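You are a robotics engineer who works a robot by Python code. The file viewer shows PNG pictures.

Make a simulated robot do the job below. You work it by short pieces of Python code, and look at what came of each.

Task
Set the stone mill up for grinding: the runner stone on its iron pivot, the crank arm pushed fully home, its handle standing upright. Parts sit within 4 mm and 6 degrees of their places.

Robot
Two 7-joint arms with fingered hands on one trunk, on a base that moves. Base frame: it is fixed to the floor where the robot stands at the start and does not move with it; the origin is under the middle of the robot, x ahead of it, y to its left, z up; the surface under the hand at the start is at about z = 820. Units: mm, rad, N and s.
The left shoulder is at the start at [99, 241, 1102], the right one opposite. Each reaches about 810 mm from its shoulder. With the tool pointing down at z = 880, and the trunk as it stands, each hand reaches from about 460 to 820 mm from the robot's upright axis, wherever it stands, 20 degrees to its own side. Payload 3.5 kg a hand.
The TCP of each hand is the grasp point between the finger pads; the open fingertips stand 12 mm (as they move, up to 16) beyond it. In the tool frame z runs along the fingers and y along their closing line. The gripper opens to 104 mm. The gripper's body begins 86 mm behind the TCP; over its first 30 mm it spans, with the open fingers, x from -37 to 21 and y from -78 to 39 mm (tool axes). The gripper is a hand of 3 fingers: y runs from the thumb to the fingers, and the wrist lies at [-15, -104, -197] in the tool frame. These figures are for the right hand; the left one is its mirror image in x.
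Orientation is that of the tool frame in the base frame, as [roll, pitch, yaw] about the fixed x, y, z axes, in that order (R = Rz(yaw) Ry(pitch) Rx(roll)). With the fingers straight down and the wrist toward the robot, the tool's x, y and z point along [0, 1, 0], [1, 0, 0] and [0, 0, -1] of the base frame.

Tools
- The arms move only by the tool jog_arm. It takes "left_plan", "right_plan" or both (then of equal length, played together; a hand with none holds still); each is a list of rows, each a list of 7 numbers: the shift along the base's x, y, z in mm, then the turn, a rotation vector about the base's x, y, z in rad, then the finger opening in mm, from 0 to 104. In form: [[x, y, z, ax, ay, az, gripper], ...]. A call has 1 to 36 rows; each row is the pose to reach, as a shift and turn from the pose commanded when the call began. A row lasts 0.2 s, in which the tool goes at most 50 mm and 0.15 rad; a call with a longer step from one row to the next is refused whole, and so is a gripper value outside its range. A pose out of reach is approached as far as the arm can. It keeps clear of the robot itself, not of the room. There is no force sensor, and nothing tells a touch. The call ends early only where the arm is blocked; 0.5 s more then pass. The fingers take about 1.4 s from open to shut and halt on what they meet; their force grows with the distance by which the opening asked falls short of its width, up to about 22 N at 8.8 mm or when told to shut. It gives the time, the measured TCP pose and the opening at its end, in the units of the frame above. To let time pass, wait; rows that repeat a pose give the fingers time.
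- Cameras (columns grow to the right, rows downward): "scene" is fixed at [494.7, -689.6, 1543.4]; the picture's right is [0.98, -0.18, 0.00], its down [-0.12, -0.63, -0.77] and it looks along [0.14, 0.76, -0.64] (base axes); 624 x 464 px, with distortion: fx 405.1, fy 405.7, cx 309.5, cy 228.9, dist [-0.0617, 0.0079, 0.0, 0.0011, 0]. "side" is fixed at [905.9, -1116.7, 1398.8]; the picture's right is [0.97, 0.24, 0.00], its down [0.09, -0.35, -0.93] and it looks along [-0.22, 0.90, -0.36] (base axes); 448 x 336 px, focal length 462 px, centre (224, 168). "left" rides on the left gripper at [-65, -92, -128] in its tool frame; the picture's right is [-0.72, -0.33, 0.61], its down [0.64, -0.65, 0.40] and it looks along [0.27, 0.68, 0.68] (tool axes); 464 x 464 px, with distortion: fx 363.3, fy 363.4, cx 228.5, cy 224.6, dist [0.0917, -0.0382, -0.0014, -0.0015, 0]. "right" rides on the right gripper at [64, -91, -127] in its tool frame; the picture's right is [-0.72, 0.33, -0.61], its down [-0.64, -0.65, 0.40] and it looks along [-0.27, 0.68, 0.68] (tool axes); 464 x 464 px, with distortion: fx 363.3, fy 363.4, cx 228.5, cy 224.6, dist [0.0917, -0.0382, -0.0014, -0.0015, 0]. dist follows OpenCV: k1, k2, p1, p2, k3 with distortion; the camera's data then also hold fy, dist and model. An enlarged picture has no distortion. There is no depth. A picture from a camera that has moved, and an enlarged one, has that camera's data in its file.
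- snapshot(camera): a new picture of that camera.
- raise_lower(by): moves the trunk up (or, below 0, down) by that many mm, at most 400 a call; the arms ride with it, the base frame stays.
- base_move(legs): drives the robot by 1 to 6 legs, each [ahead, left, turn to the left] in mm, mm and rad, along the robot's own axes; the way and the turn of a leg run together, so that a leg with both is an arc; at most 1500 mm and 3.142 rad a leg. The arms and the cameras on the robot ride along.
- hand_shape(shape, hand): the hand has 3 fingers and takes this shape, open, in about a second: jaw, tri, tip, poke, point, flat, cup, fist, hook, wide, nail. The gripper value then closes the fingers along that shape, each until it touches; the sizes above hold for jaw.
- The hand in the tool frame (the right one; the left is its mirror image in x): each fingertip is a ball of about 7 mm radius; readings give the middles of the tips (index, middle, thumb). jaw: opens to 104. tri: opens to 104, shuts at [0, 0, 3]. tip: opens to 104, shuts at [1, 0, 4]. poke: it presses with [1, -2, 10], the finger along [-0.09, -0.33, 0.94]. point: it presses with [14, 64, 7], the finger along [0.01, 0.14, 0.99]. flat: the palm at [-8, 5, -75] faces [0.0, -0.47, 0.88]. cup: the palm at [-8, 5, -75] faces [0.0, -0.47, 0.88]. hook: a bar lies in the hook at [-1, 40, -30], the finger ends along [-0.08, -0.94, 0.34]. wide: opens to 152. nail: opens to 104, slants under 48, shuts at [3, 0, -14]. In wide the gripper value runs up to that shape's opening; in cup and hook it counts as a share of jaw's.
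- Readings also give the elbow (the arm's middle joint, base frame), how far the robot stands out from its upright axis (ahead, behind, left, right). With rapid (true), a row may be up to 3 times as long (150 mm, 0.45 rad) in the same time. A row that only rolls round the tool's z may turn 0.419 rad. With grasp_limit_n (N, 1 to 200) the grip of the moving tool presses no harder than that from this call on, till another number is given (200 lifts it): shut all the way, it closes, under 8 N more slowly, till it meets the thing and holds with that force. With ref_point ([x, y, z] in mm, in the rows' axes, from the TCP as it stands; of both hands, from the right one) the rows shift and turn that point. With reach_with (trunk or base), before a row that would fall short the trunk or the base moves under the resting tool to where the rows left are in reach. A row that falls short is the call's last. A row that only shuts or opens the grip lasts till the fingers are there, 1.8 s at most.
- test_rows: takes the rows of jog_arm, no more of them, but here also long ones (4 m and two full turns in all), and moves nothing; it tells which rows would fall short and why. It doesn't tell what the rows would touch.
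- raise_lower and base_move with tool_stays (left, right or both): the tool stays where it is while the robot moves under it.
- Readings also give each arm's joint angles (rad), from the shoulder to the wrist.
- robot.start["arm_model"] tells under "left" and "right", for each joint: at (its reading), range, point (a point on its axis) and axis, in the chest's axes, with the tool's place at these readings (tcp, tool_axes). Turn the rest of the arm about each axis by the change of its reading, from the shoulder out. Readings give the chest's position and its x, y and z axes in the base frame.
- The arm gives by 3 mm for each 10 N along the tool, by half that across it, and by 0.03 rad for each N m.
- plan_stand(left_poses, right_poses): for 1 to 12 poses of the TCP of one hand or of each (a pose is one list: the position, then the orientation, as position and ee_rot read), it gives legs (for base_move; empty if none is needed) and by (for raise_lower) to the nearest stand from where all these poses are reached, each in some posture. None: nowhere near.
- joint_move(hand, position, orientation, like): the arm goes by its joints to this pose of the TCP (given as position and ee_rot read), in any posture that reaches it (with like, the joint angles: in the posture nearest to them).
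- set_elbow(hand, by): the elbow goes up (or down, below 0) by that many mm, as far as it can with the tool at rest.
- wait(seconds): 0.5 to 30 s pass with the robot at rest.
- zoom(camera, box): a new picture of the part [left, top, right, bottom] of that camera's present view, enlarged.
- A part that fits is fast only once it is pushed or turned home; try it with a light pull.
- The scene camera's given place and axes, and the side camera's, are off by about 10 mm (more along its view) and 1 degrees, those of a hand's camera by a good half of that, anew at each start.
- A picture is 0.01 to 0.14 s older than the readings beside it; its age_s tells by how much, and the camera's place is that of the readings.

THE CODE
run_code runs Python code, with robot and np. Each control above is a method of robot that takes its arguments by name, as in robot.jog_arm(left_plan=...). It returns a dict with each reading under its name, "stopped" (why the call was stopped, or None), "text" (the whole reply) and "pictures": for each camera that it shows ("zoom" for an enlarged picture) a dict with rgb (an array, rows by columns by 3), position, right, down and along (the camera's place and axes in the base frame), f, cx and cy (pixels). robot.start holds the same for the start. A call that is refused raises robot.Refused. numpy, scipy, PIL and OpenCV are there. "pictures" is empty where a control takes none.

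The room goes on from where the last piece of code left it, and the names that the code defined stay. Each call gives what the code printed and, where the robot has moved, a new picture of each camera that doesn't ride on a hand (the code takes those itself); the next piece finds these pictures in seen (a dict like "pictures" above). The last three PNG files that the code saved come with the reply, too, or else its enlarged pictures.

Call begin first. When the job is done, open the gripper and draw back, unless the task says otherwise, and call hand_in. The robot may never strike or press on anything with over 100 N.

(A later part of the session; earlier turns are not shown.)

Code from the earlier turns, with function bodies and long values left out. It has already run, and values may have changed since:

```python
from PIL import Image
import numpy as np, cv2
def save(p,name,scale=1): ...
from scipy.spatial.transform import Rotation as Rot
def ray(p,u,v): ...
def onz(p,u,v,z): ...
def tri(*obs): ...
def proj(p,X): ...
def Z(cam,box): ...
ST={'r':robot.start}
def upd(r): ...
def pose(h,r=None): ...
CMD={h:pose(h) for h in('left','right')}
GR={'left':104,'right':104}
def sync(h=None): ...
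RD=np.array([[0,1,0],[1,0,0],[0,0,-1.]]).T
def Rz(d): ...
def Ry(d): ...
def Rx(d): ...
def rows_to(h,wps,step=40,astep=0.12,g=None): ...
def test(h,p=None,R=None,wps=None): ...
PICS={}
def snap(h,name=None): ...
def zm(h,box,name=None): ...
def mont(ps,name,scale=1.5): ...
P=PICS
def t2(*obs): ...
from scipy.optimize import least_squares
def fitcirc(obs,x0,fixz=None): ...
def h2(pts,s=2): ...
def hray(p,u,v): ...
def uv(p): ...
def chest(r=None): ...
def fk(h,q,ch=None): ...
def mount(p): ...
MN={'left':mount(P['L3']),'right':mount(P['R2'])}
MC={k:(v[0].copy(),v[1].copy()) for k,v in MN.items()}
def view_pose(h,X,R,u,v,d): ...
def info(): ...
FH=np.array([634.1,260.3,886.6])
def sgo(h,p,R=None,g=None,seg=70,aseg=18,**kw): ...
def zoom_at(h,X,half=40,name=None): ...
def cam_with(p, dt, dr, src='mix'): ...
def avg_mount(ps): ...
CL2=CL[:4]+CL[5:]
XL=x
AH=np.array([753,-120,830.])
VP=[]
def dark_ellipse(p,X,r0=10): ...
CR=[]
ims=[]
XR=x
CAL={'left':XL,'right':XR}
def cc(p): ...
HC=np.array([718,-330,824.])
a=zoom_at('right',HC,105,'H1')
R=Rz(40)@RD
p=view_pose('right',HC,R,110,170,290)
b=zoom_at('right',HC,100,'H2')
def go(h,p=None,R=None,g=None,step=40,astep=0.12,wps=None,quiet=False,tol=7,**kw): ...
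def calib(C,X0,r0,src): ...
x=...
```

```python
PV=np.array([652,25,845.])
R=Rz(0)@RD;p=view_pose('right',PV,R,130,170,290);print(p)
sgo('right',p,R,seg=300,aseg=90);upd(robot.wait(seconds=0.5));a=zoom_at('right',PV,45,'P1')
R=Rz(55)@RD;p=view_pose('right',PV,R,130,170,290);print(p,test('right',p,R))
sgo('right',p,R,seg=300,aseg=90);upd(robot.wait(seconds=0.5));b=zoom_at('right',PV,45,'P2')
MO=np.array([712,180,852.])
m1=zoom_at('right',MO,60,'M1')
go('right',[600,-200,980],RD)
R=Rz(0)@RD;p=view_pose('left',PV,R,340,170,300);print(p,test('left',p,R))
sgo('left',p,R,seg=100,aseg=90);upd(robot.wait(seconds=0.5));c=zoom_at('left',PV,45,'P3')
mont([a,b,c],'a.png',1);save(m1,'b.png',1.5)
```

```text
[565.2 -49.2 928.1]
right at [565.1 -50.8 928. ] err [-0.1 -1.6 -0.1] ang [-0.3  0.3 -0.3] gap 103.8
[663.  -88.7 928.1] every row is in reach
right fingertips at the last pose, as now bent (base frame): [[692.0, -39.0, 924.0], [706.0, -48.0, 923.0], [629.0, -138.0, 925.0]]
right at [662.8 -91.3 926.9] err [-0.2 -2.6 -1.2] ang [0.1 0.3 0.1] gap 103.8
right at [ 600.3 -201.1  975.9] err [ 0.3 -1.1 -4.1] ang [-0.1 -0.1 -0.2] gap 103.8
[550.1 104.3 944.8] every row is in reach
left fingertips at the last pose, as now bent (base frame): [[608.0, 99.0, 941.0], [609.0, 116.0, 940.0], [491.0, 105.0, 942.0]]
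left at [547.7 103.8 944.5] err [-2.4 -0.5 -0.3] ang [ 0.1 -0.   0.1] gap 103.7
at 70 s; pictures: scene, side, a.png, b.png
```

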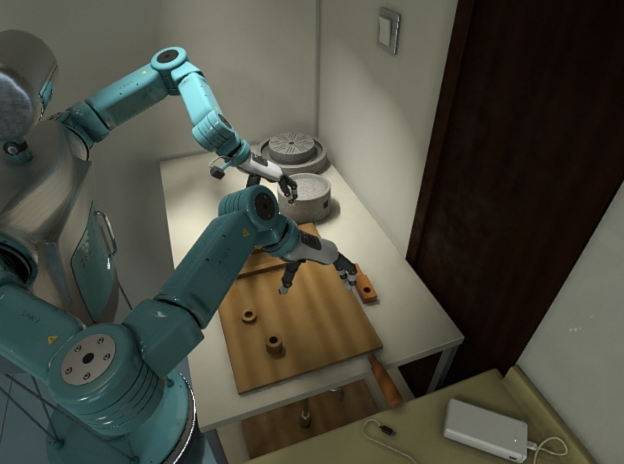

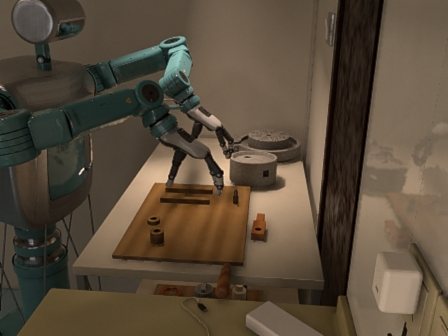

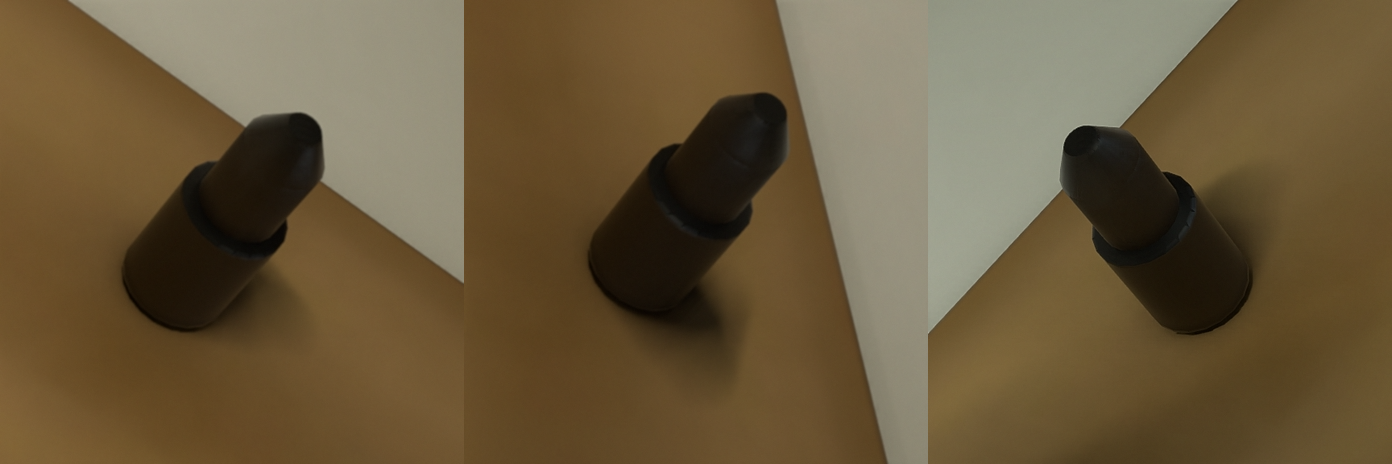

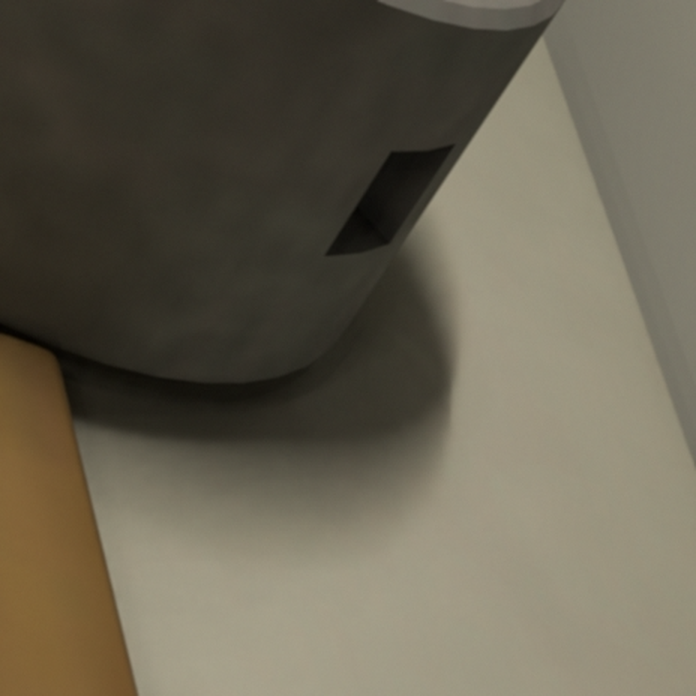

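```python
def T(*obs,s=1): return tri(*[(cc(n),(u+.5)/s-.5,(v+.5)/s-.5) for n,u,v in obs])
print('tip',T(('P1',303,127),('P2',768-464,109),('P3',1080-928,141)),T(('P1',303,127),('P2',768-464,109)))
print('shoulder',T(('P1',235,211),('P2',700-464,192),('P3',1145-928,220)))
tip=T(('P1',303,127),('P2',768-464,109),('P3',1080-928,141))[0]
def draw_cyl(p,c,prof,im=None,col=(0,255,0),ax=None):
    im=np.asarray(p['rgb']).astype(np.uint8).copy() if im is None else im
    s=im.shape[1]/p['rgb'].shape[1]
    ax=np.array([0,0,1.]) if ax is None else np.array(ax)/np.linalg.norm(ax)
    e1=np.cross(ax,[1,0,0] if abs(ax[0])<0.9 else [0,1,0]);e1/=np.linalg.norm(e1);e2=np.cross(ax,e1)
    a=np.linspace(0,2*np.pi,90)
    for z,r_ in prof:
        pts=(proj(p,np.array(c)+ax*z+r_*(np.outer(np.cos(a),e1)+np.outer(np.sin(a),e2)))+.5)*s-.5
        cv2.polylines(im,[np.round(pts*16).astype(np.int32)],True,col,1,cv2.LINE_AA,4)
    return im
def big(p,s=2,gam=0.7):
    im=(np.asarray(p['rgb']).astype(np.float32)/255)**gam*255
    return cv2.resize(im.astype(np.uint8),None,fx=s,fy=s,interpolation=cv2.INTER_CUBIC)
prof=[(0,2.5),(-8,6),(-25,8),(-47,8)]
mont([draw_cyl(cc(n),tip,prof,big(P[n],1)) for n in('P1','P2','P3')],'a.png',1)
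```

```text
tip (array([649.1,  25.8, 874.1]), [0.3, 0.1, 0.2]) (array([649.3,  26.1, 873.8]), [0.1, 0.1])
shoulder (array([648.8,  25.7, 853. ]), [0.3, 0.3, 0.2])
at 70 s; pictures: a.png
```

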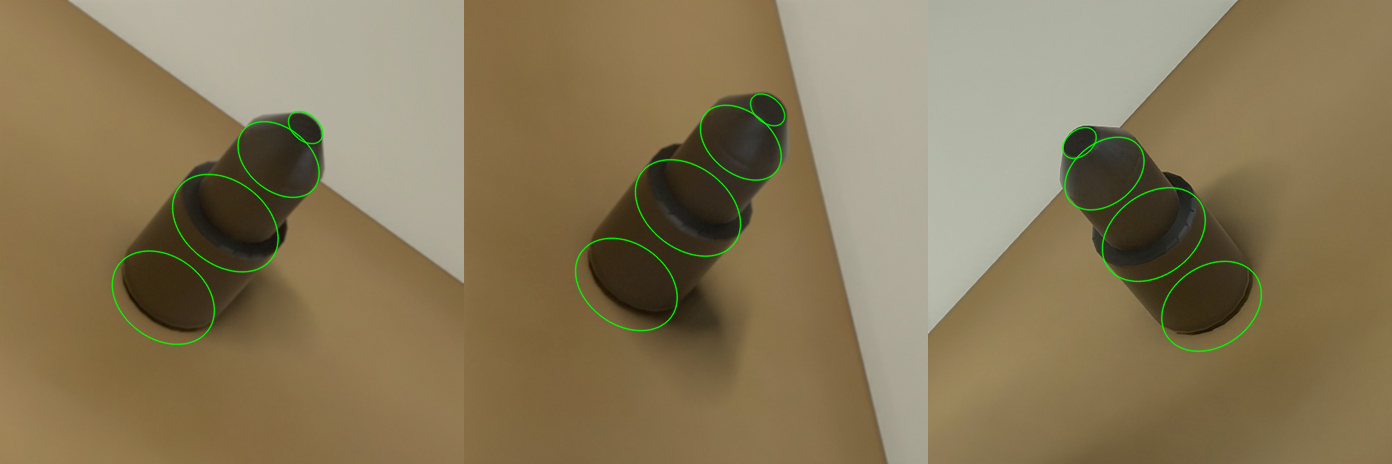

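```python
PIV=np.array([649.0,25.8])
go('right',[520,-260,1020],RD)
RP=Rz(10)@RD
sgo('left',[649,26,950],RP,seg=100)
def shape(h,s):
    r=upd(robot.hand_shape(shape=s,hand=h));GR[h]=r[h+'_finger_gap'];GR[h]=min(GR[h],152 if s=='wide' else 104);print(s,r[h+'_finger_gap'],r[h+'_fingertips']);return r
def grip(h,g,**kw):
    r=upd(robot.jog_arm(**{h+'_plan':[[0,0,0,0,0,0,g]]},**kw));GR[h]=g;print('grip',g,r[h+'_finger_gap'],r[h+'_fingertips'],pose(h)[0]);return r
grip('left',30);grip('left',12);a=snap('left')
shape('left','tri')
grip('left',30);grip('left',12);b=snap('left');grip('left',32)
mont([a,b],'a.png',1.5)
```

```text
right at [ 522.8 -260.6 1017.6] err [ 2.8 -0.6 -2.4] ang [-0.2 -0.  -0.2] gap 103.8
left at [647.1  27.1 948. ] err [-1.9  1.1 -2. ] ang [ 0.1 -0.1 -0.2] gap 103.7
grip 30 29.6 [[-5.5, 21.5, 4.1], [10.6, 22.1, 3.7], [-0.7, -22.9, 2.8]] [647.3  27.  947.9]
grip 12 11.7 [[-6.0, 12.4, 3.7], [10.9, 13.8, 4.2], [0.8, -13.5, 3.2]] [647.3  27.  947.9]
tri 93.7 [[-8.4, 57.7, 3.0], [9.2, 55.6, 4.4], [0.3, -56.7, 1.2]]
grip 30 30.2 [[-9.2, 21.7, 4.1], [9.5, 21.6, 4.8], [0.0, -21.8, 2.1]] [647.3  27.  947.9]
grip 12 13.2 [[-8.0, 10.5, 2.7], [7.9, 9.6, 3.5], [-1.2, -9.1, 1.0]] [647.3  27.  947.9]
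grip 32 29.3 [[-7.5, 23.2, 3.6], [9.0, 22.6, 4.4], [0.5, -23.8, 2.1]] [647.3  27.  947.9]
at 81 s; pictures: scene, side, a.png
```

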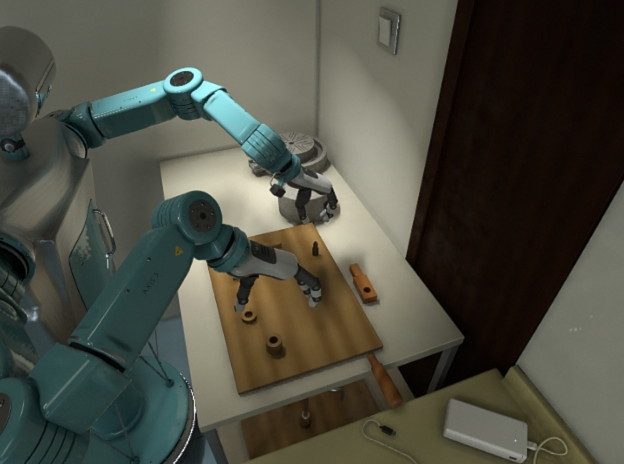

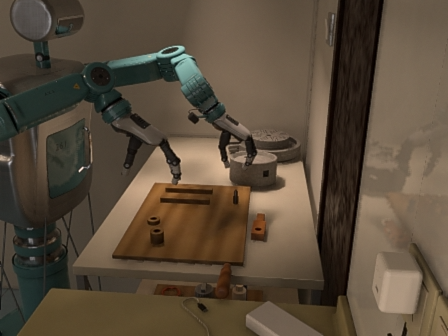

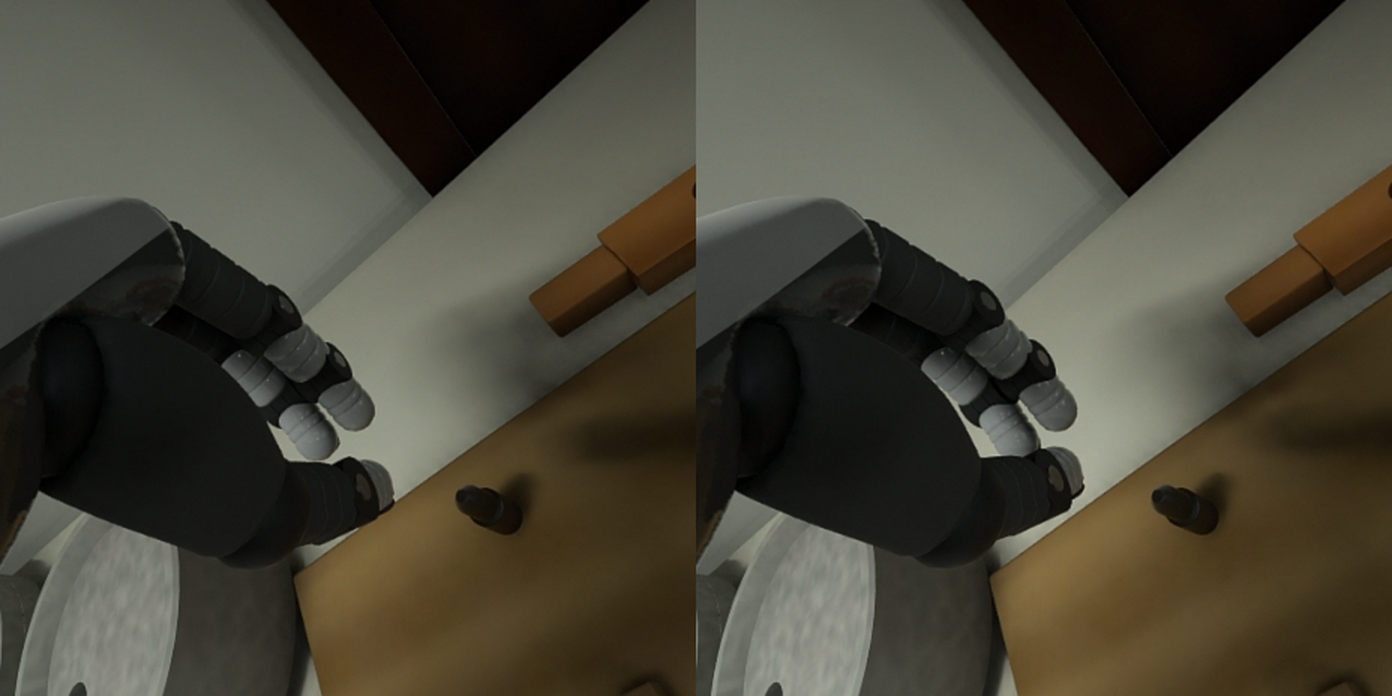

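```python
def nudge(h,d,rot=None,step=10,**kw):
    p,R=CMD[h]
    R2=R if rot is None else Rot.from_rotvec(np.radians(rot)).as_matrix()@R
    return go(h,p+np.array(d,float),R2,step=step,**kw)
def settle(h,p,n=2,th=1.2,mask=(1,1,1)):
    for i in range(n):
        e=(np.array(p,float)-pose(h)[0])*np.array(mask)
        if np.linalg.norm(e)<th: break
        nudge(h,e*0.8,quiet=True)
    print('settled',pose(h)[0],'want',np.array(p),'cmd',CMD[h][0])
pg=np.array([*PIV,865.])-RP@np.array([0,1.0,0])
go('left',pg+[0,0,30],RP,step=20);settle('left',pg+[0,0,30])
nudge('left',[0,0,-30],step=8);settle('left',pg)
a=zoom_at('left',[*PIV,858],70,'g0');b=Z('side',[205,165,265,215])
save(a,'a.png',1.5);save(b,'b.png',1.5)
```

```text
left at [646.9  27.7 894.7] err [-1.1  2.1 -0.3] ang [ 0.  -0.1 -0.2] gap 29.3
settled [647.8  25.4 894.1] want [648.   25.6 895. ] cmd [648.9  24.  895.2]
left at [648.7  26.2 863. ] err [-0.2  2.2 -2.2] ang [ 0.  -0.1 -0.2] gap 29.3
settled [648.3  25.9 865.9] want [648.   25.6 865. ] cmd [648.8  25.  866.4]
at 85 s; pictures: scene, side, a.png, b.png
```

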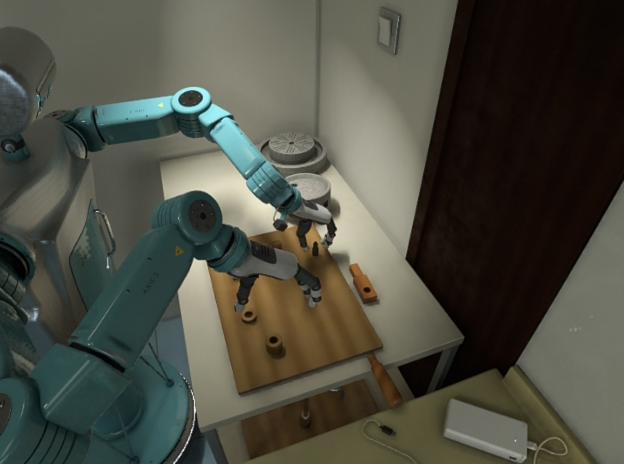

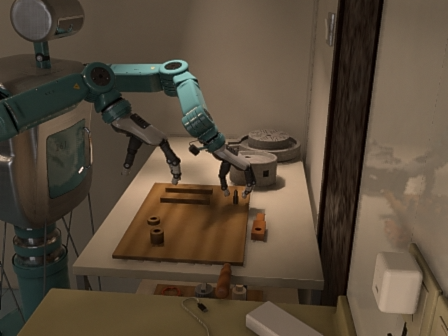

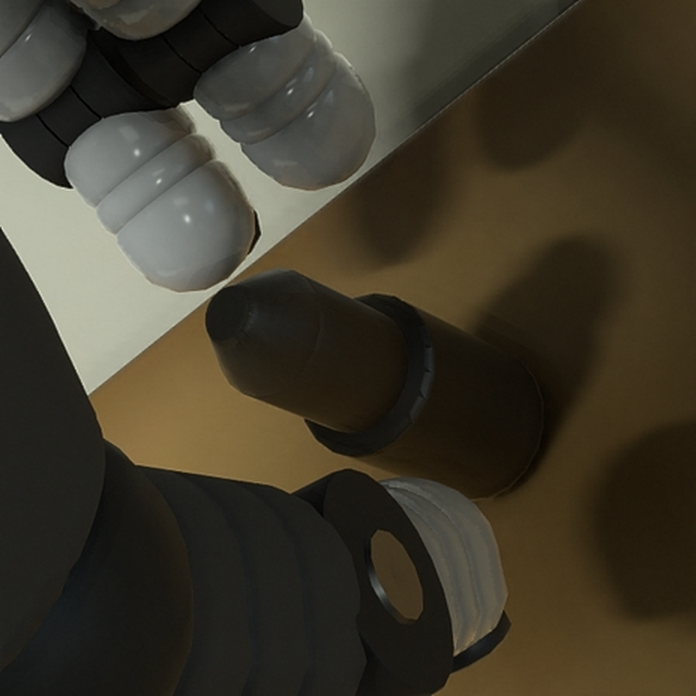

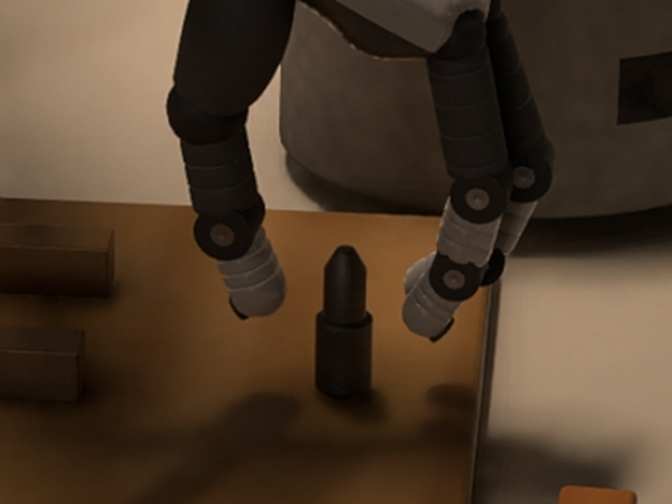

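```python
grip('left',20);grip('left',14)
a=zoom_at('left',[*PIV,858],70)
grip('left',0,grasp_limit_n=14)
b=zoom_at('left',[*PIV,858],70);b2=Z('side',[205,165,265,215])
nudge('left',[0,0,24],step=6)
c=zoom_at('left',[*PIV,882],70,'g1');c2=Z('side',[205,160,265,210])
mont([a,b,c],'a.png',1);mont([b2,c2],'b.png',1.5)
print(ST['r']['left_fingertips'])
```

```text
grip 20 18.4 [[-9.3, 17.4, 4.6], [8.6, 16.5, 4.8], [0.1, -18.2, 2.8]] [648.4  26.  866.1]
grip 14 13.9 [[-9.4, 14.7, 4.1], [8.9, 15.0, 4.2], [-0.3, -15.4, 2.7]] [648.3  25.9 866. ]
grip 0 4.1 [[-9.2, 8.6, 4.2], [10.5, 8.9, 2.9], [-0.1, -9.2, 2.2]] [648.4  26.  865.8]
left at [647.8  25.1 888.9] err [-1.   0.1 -1.5] ang [ 0.  -0.1 -0.2] gap 4.5
[[-9.2, 8.6, 4.2], [10.5, 8.9, 2.9], [-0.1, -9.2, 2.2]]
at 89 s; pictures: scene, side, a.png, b.png
```

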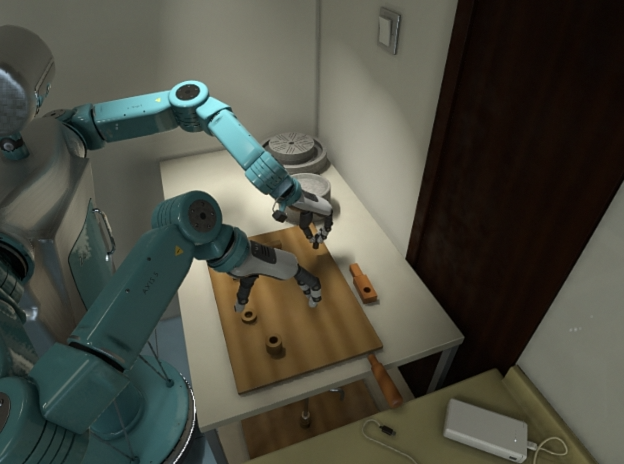

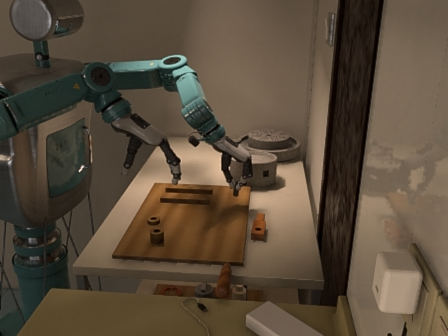

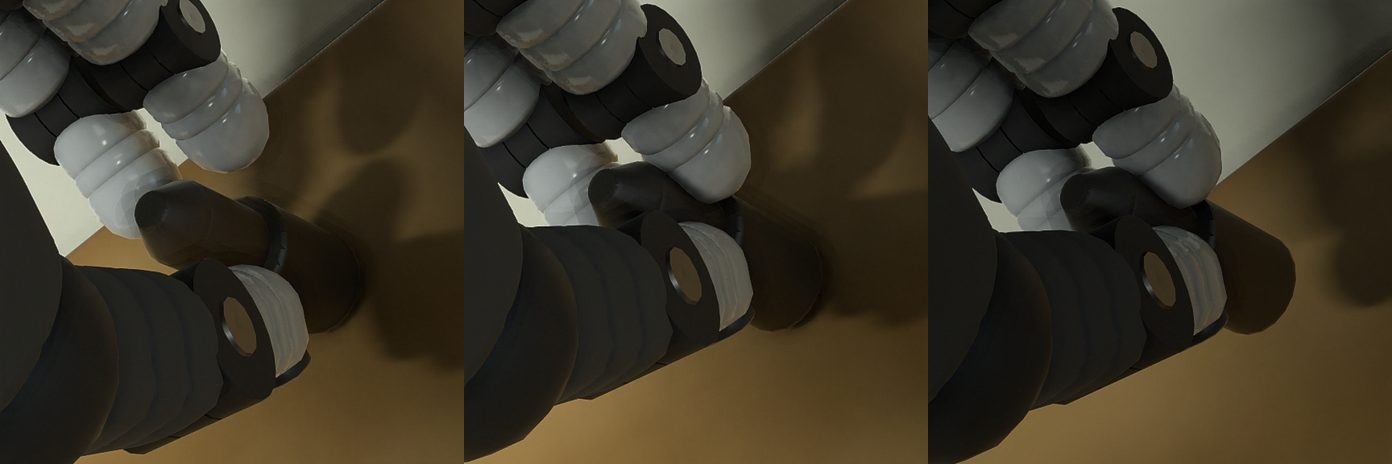

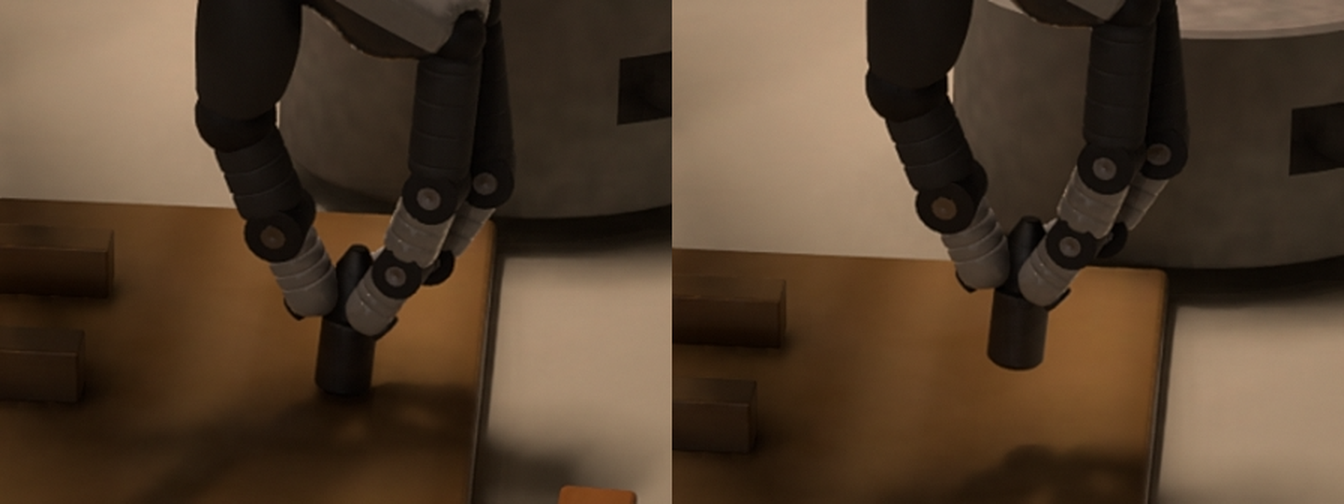

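```python
go('left',[640,60,960],step=20)
t,R=pose('left');X=t+R@np.array([0,1,14])
ims=[]
for nm,yaw,pit,u,v,d in (('h1',70,-25,130,120,300),('h2',15,-25,100,150,320)):
    Rr=Rz(yaw)@Ry(pit)@RD;p=view_pose('right',X,Rr,u,v,d);print(p,test('right',p,Rr))
    VP.append((p,Rr))
```

```text
left at [639.1  61.8 960. ] err [-0.9  1.8  0. ] ang [ 0.  -0.1 -0.1] gap 3.7
[687.8 -95.7 960.6] every row is in reach
right fingertips at the last pose, as now bent (base frame): [[701.0, -44.0, 981.0], [717.0, -49.0, 980.0], [670.0, -146.0, 933.0]]
[533.  -73.  998.9] every row is in reach
right fingertips at the last pose, as now bent (base frame): [[584.0, -54.0, 1019.0], [589.0, -70.0, 1019.0], [482.0, -88.0, 971.0]]
at 90 s; pictures: scene, side
```

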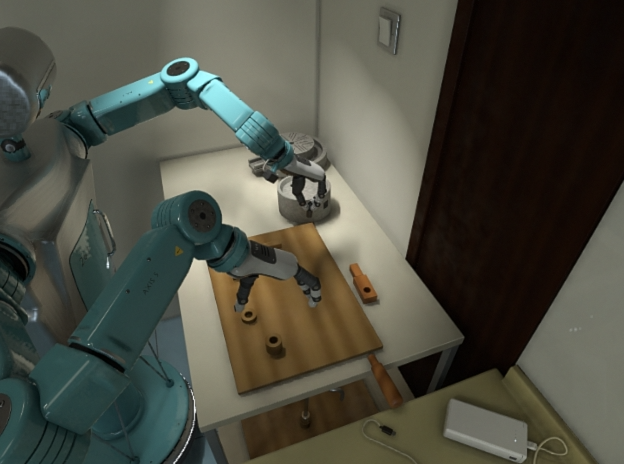

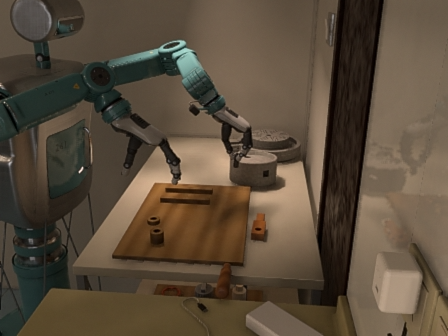

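```python
p,Rr=VP[-2];p=p+[0,-25,0]
sgo('right',p,Rr,seg=400,aseg=90);upd(robot.wait(seconds=0.5))
def held_view(cam,holder,Xt,half,name):
    t,R=pose(holder);z=zoom_at(cam,t+R@np.array(Xt),half,name);z['holder']=(t,R);return z
a=held_view('right','left',[0,1,12],35,'h1');c=held_view('left','left',[0,1,12],60,'h0')
sgo('left',[640,60,960],Rz(-40)@RD,seg=100,aseg=30);upd(robot.wait(seconds=0.5))
b=held_view('right','left',[0,1,12],35,'h2')
mont([big(a,1),big(b,1),big(c,1)],'a.png',1)
```

```text
right at [ 686.2 -120.1  961.1] err [-1.6  0.6  0.5] ang [ 0. -0.  0.] gap 103.8
left at [640.5  61.6 960. ] err [0.5 1.6 0. ] ang [-0.2 -0.   0.1] gap 3.9
at 96 s; pictures: scene, side, a.png
```

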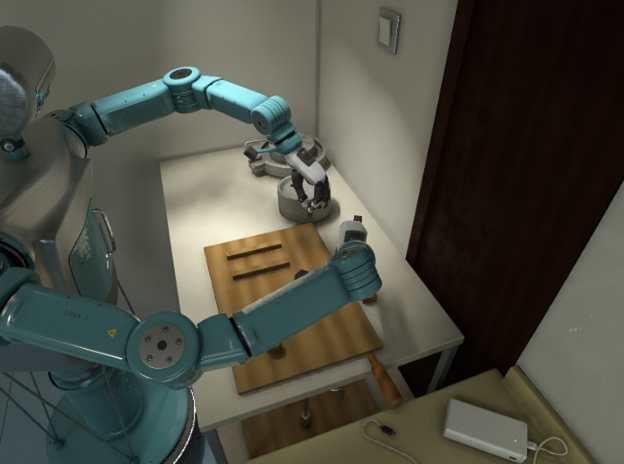

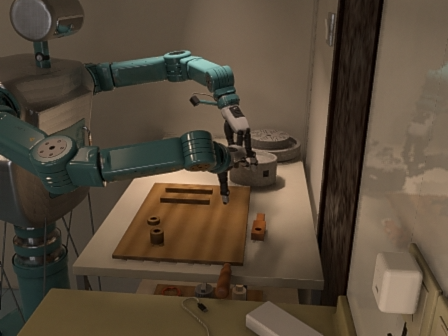

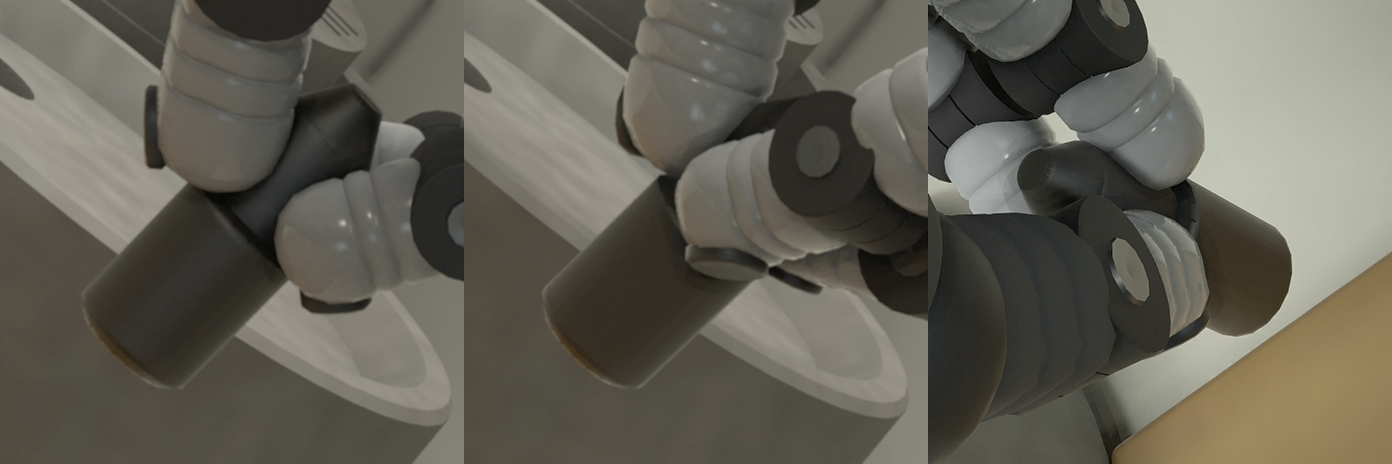

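```python
def in_tool(p):
    q=cc(p);t,R=p['holder'];q=dict(q)
    if p.get('hand') and np.allclose(p['tcp'][0],t):
        m,M=MC[p['hand']];q['position']=m;q['right'],q['down'],q['along']=M.T;return q
    q['position']=R.T@(q['position']-t)
    for k in('right','down','along'): q[k]=R.T@q[k]
    return q
def linedist(o,d,c,a):
    n=np.cross(d,a);n/=np.linalg.norm(n);return (c-o)@n
Q={n:in_tool(P[n]) for n in('h0','h1','h2')}
sil=[('h1',88,287),('h1',185,186),('h1',184,385),('h1',283,280),('h2',547-464,284),('h2',658-464,180),('h2',642-464,385),('h2',748-464,283),('h0',1200-928,185),('h0',1275-928,228),('h0',1212-928,328)]
tips=[('h1',362,101),('h0',1035-928,178)]
def res(x):
    c=x[:3];a=np.array([x[3],x[4],1]);a/=np.linalg.norm(a)
    out=[abs(linedist(*ray(Q[n],u,v),c+np.array(dict(h1=x[6:9],h2=x[9:12],h0=[0,0,0])[n]),a))-x[5] for n,u,v in sil]
    for n,u,v in tips:
        o,d=ray(Q[n],u,v);w=c+np.array(dict(h1=x[6:9],h0=[0,0,0])[n])-o;out+=list(w-d*(w@d))
    return np.array(list(np.array(out)/0.15)+list(x[6:12]/1.0))
s=least_squares(res,[0,2,-9,0,-0.1,8]+[0]*6);x=s.x;print(x,np.degrees(x[3:5]),s.fun)
PT=x[:3];PA=np.array([x[3],x[4],1]);PA/=np.linalg.norm(PA)
prof=[(0,2.5),(6,6),(21,8),(43,8),(45,6.5)]
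mont([draw_cyl(Q[n],PT+np.array(dict(h1=x[6:9],h2=x[9:12],h0=[0,0,0])[n]),prof,big(P[n],1),ax=PA) for n in('h1','h2','h0')],'a.png',1)
```

```text
[ 1.9  3.9 -8.9 -0.1 -0.1  7.8  0.1  0.3 -0.  -0.1  0.1  0. ] [-3.1 -6.1] [ 0.3 -0.7  0.2 -1.1  0.9 -0.6  1.1 -0.8  1.8 -1.  -0.1  0.2 -0.4 -0.  -0.7  0.5  0.   0.1  0.3 -0.  -0.1  0.1  0. ]
at 96 s; pictures: a.png
```

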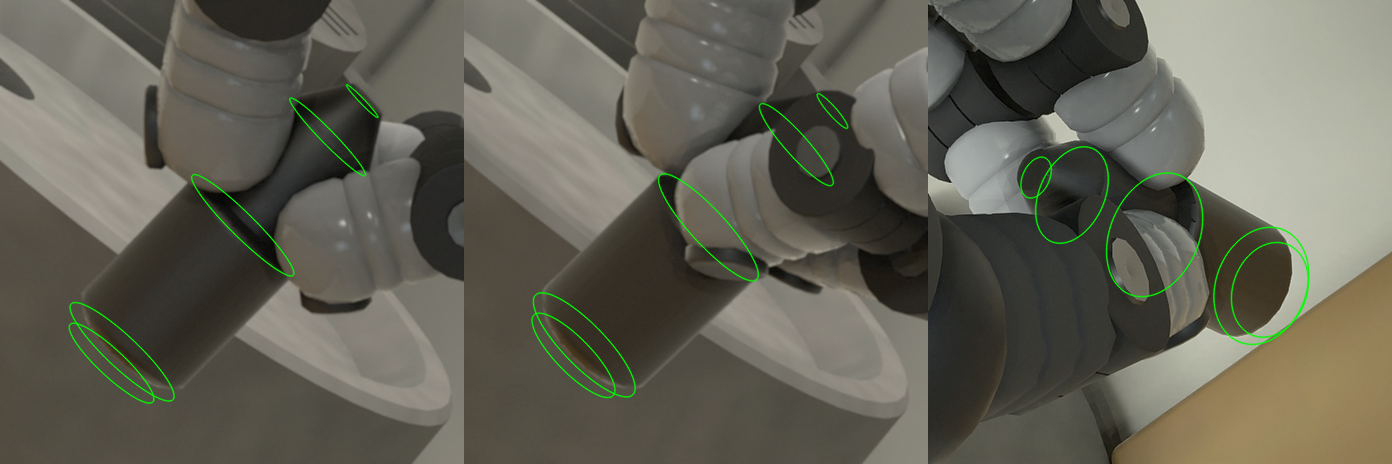

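```python
go('right',[560,-220,1010],Rz(20)@RD)
def align(R,a_tool,target):
    v=R@a_tool;t=np.array(target,float);ax=np.cross(v,t);s=np.linalg.norm(ax)
    return Rot.from_rotvec(ax/s*np.arctan2(s,v@t)).as_matrix()@R if s>1e-9 else R
PB=PT+42*PA
RI=align(Rz(35)@RD,PA,[0,0,-1])
BH=np.array([660,500,897.])
sgo('left',[640,60,990],Rz(10)@RD,seg=100,aseg=60)
print(test('left',BH+[0,0,40]-RI@PB,RI)); print(test('left',BH+[0,0,-22]-RI@PB,RI))
sgo('left',BH+[-20,-60,55]-RI@PB,RI,seg=80);info()
upd(robot.wait(seconds=0.5));a=snap('left');b=zoom_at('left',BH,50,'B1')
mont([a,b],'a.png',1.5)
```

```text
right at [ 560.2 -222.2 1009.1] err [ 0.2 -2.2 -0.9] ang [-0.2  0.  -0.3] gap 103.8
left at [640.5  62.2 990. ] err [0.5 2.2 0. ] ang [ 0.1 -0.   0.4] gap 4.7
every row is in reach
left fingertips at the last pose, as now bent (base frame): [[670.0, 495.0, 965.0], [659.0, 511.0, 967.0], [652.0, 493.0, 966.0]]
every row is in reach
left fingertips at the last pose, as now bent (base frame): [[670.0, 495.0, 903.0], [659.0, 511.0, 905.0], [652.0, 493.0, 904.0]]
left at [639.1 438.5 985.7] err [0.7 1.3 1.1] ang [-0.2 -0.2 -0.3] gap 3.4
left tcp [639.1 438.5 985.7] elbow [273.8, 475.5, 1178.5] uv [344.8 426.8] wrist uv [582.8 282.5] [615.8 300.7] q [2.15, 0.984, -1.941, 1.515, 1.059, -1.255, 1.213]
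right tcp [ 560.6 -221.6 1010.1] elbow [284.2, -473.2, 1156.9] uv [ 206.7 -511.8] wrist uv [ 418.7 -340.6] [ 451.  -334.6] q [1.983, 0.974, -1.532, 1.892, 1.381, -1.199, 0.627]
base [1.3, 0.3, -0.0] out [676.0, 240.0, 546.0, 539.0] chest [72.7, -0.7, 1120.6] [-215.0, 539.0]
at 106 s; pictures: scene, side, a.png
```

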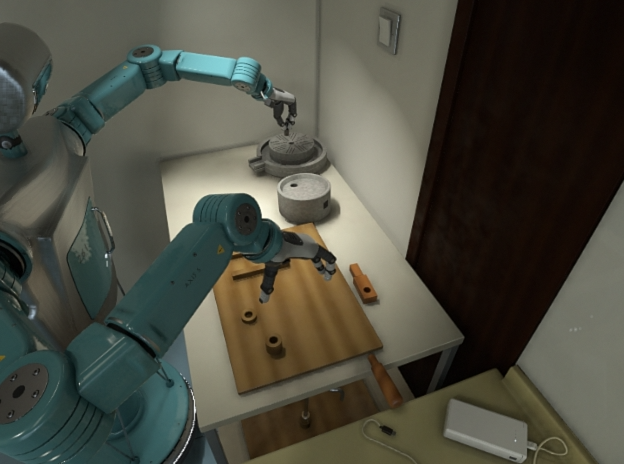

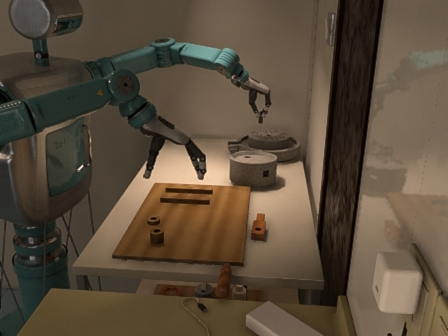

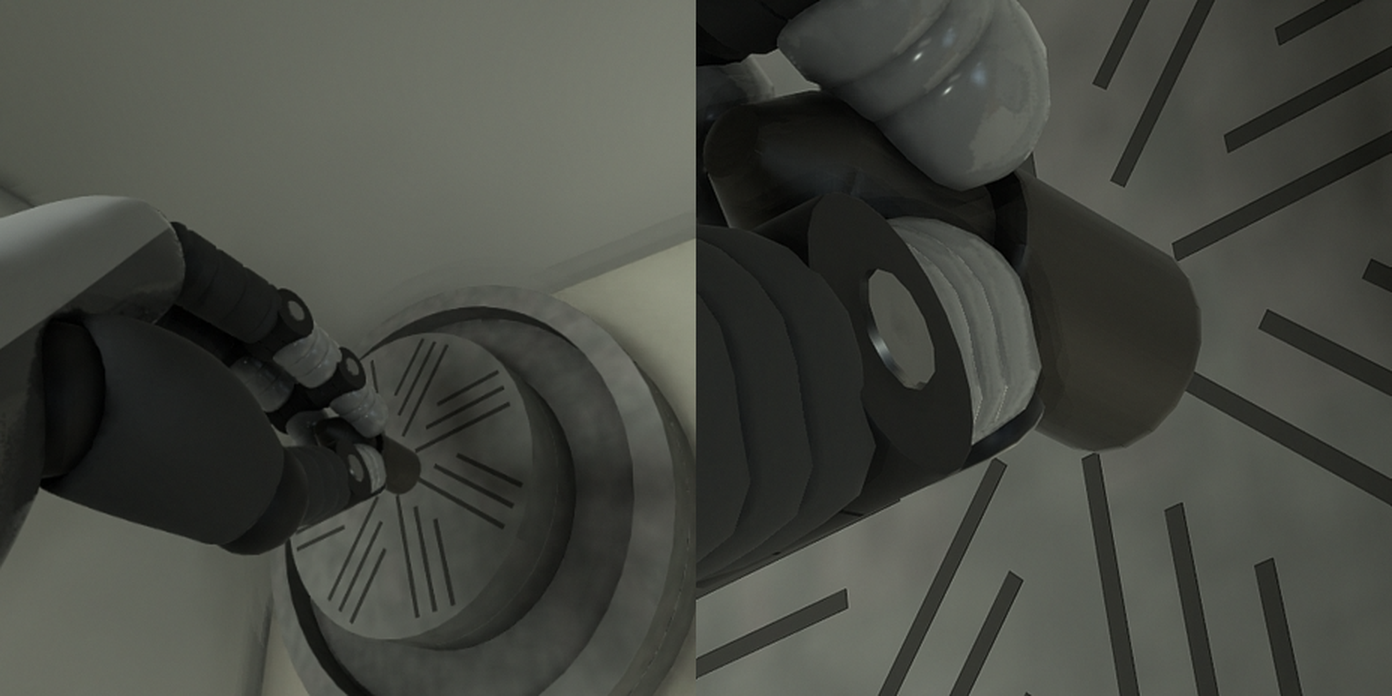

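```python
ims=[];BO=[]
for i,off in enumerate(([-50,-10,35],[0,0,60],[25,-25,25],[0,0,22])):
    sgo('left',BH+off-RI@PB,RI,seg=80);upd(robot.wait(seconds=0.5))
    z=zoom_at('left',BH,36,'B%d'%(i+2));e,c,im=dark_ellipse(cc(z),BH,8.3);BO.append((z,e,c));ims.append(im);print(uv(ST['r']['left_elbow']))
mont(ims[:2],'a.png',1.5);mont(ims[2:],'b.png',1.5)
```

```text
left at [609.1 487.4 963.6] err [ 0.7  0.2 -1. ] ang [-0.1 -0.2 -0.3] gap 3.4
[311. 462.]
left at [658.4 498.5 988.6] err [ 0.   1.3 -1. ] ang [-0.2  0.  -0.3] gap 3.4
[343.1 429.1]
left at [683.6 472.5 954.2] err [ 0.2  0.3 -0.4] ang [ 0.  -0.2 -0.3] gap 3.7
[366.3 403.7]
left at [660.  497.3 951. ] err [ 1.6  0.1 -0.6] ang [ 0.  -0.2 -0.3] gap 3.7
[347.1 427.4]
at 112 s; pictures: scene, side, a.png, b.png
```

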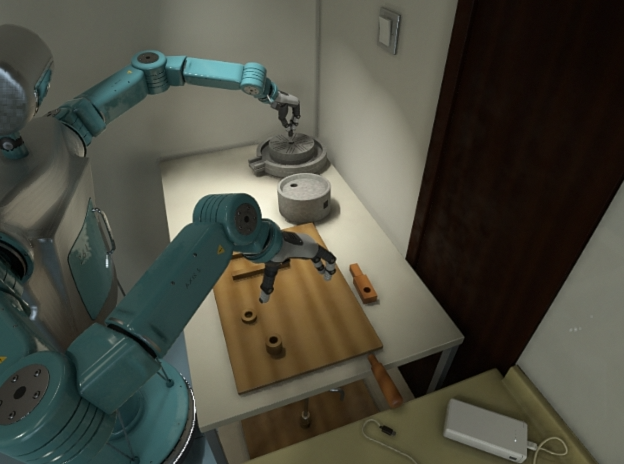

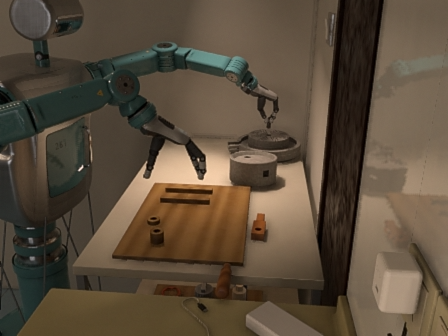

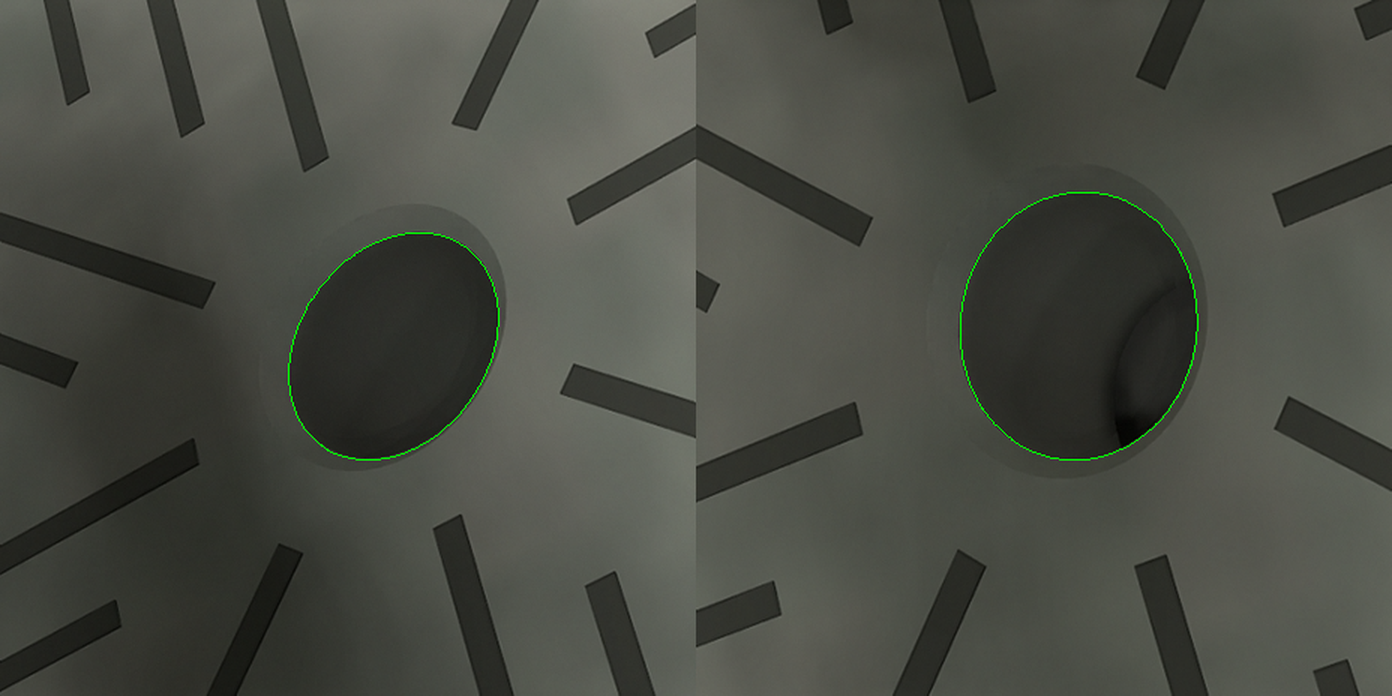

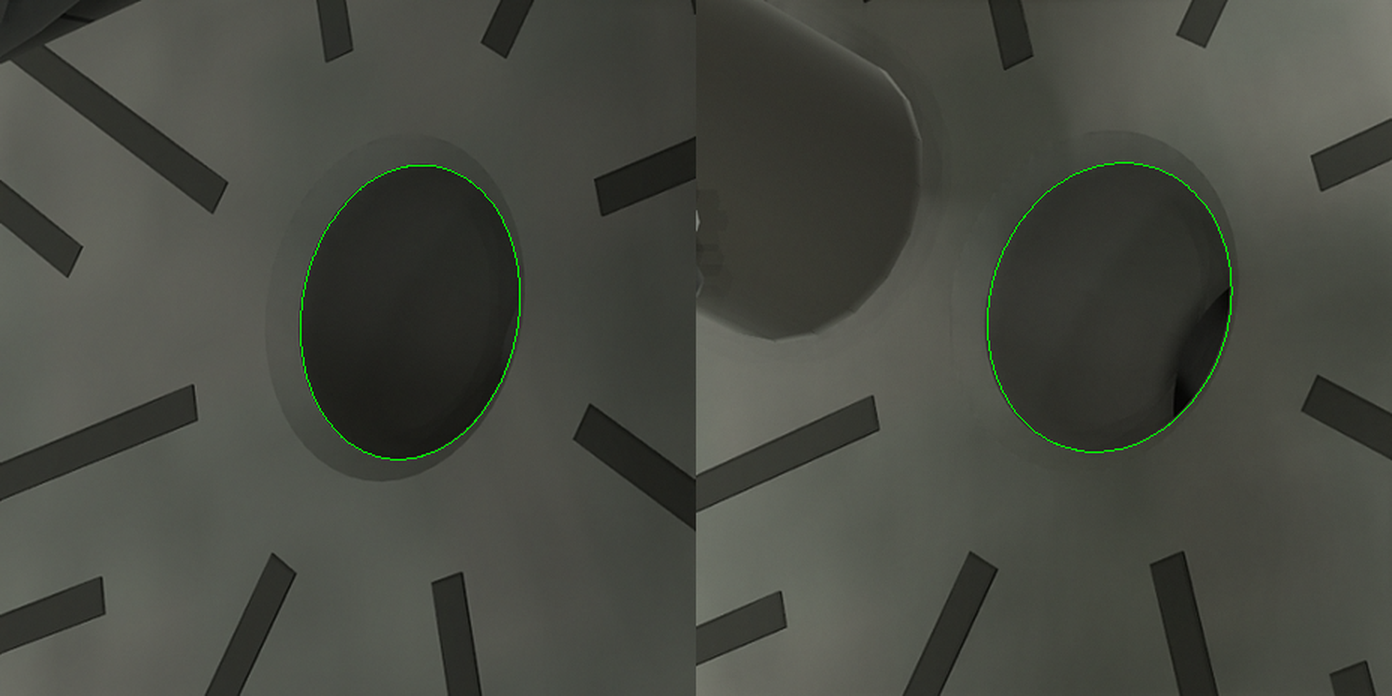

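```python
Xh,e=tri(*[(cc(z),*e[0]) for z,e,c in BO],(cc('L2z'),363/2-.25,404/2-.25),(cc('L1'),429/2-.25,577/2-.25));print(Xh,e)
print(fitcirc([(cc(z),c[::20]) for z,e,c in BO],[660,500,895,8.3]))
BH=Xh+[0,0,1.5]
nudge('left',BH+[0,0,4]-(pose('left')[0]+pose('left')[1]@PB),step=8)
settle('left',BH+[0,0,4]-pose('left')[1]@PB)
upd(robot.wait(seconds=0.5))
z=held_view('left','left',[0,1,20],60,'i1')
im=draw_cyl(in_tool(z),PT,[(0,2.5),(21,7.8),(41,7.8)],big(z,2),ax=PA)
im=draw_cyl(cc(z),BH,[(-1.5,8.3),(0,9.8)],im,col=(255,0,0))
Image.fromarray(im).save('a.png')
print('axis',pose('left')[1]@PA*57.3)
```

```text
[663.2 499.9 892.4] [1.2, 0.3, 0.2, 0.3, 0.5, 0.7]
(array([664. , 502. , 889.3,   8.6]), np.float64(0.7746608102391566))
left at [660.  498.6 930. ] err [ 0.5  0.6 -0.6] ang [ 0.  -0.2 -0.3] gap 3.7
settled [660.3 497.  930.3] want [661.5 497.  930.5] cmd [660.7 496.7 931.1]
axis [  0.2   0.  -57.3]
at 114 s; pictures: scene, side, a.png
```

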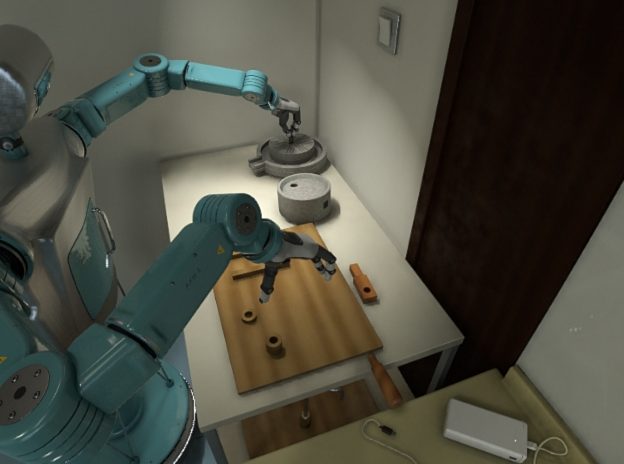

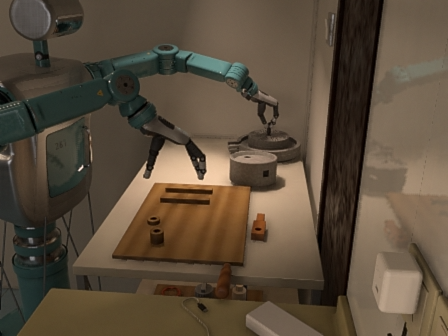

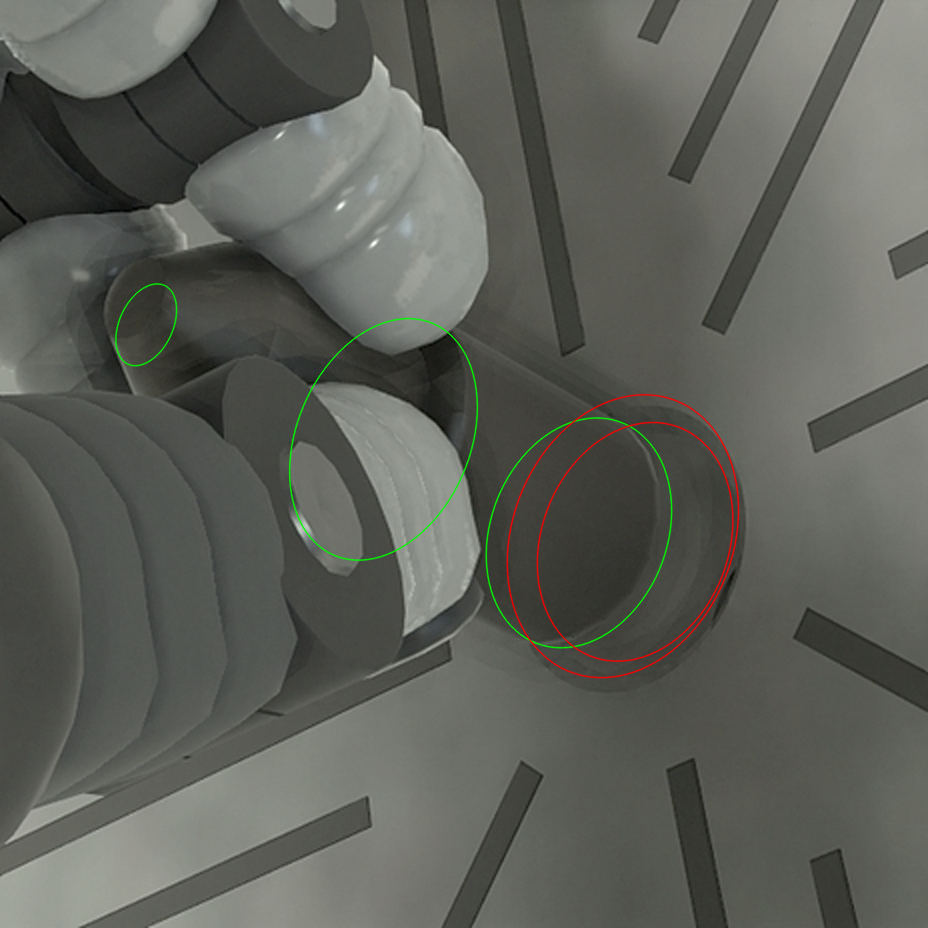

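```python
a=Z('side',[250,115,290,145]);b=Z('scene',[270,120,310,155])
nudge('left',[-0.3,-0.3,-8],step=2)
z=held_view('left','left',[0,1,20],60,'i2')
im=draw_cyl(in_tool(z),PT,[(0,2.5),(21,7.8),(41,7.8)],big(z,2),ax=PA)
im=draw_cyl(cc(z),BH,[(-1.5,8.3),(0,9.8)],im,col=(255,0,0))
Image.fromarray(im).save('a.png');c=Z('side',[250,115,290,145])
mont([big(a,1),big(b,1),big(c,1)],'b.png',1)
```

```text
left at [660.6 497.5 922.7] err [ 0.2  1.1 -0.4] ang [ 0.  -0.2 -0.3] gap 4.1
at 115 s; pictures: scene, side, a.png, b.png
```

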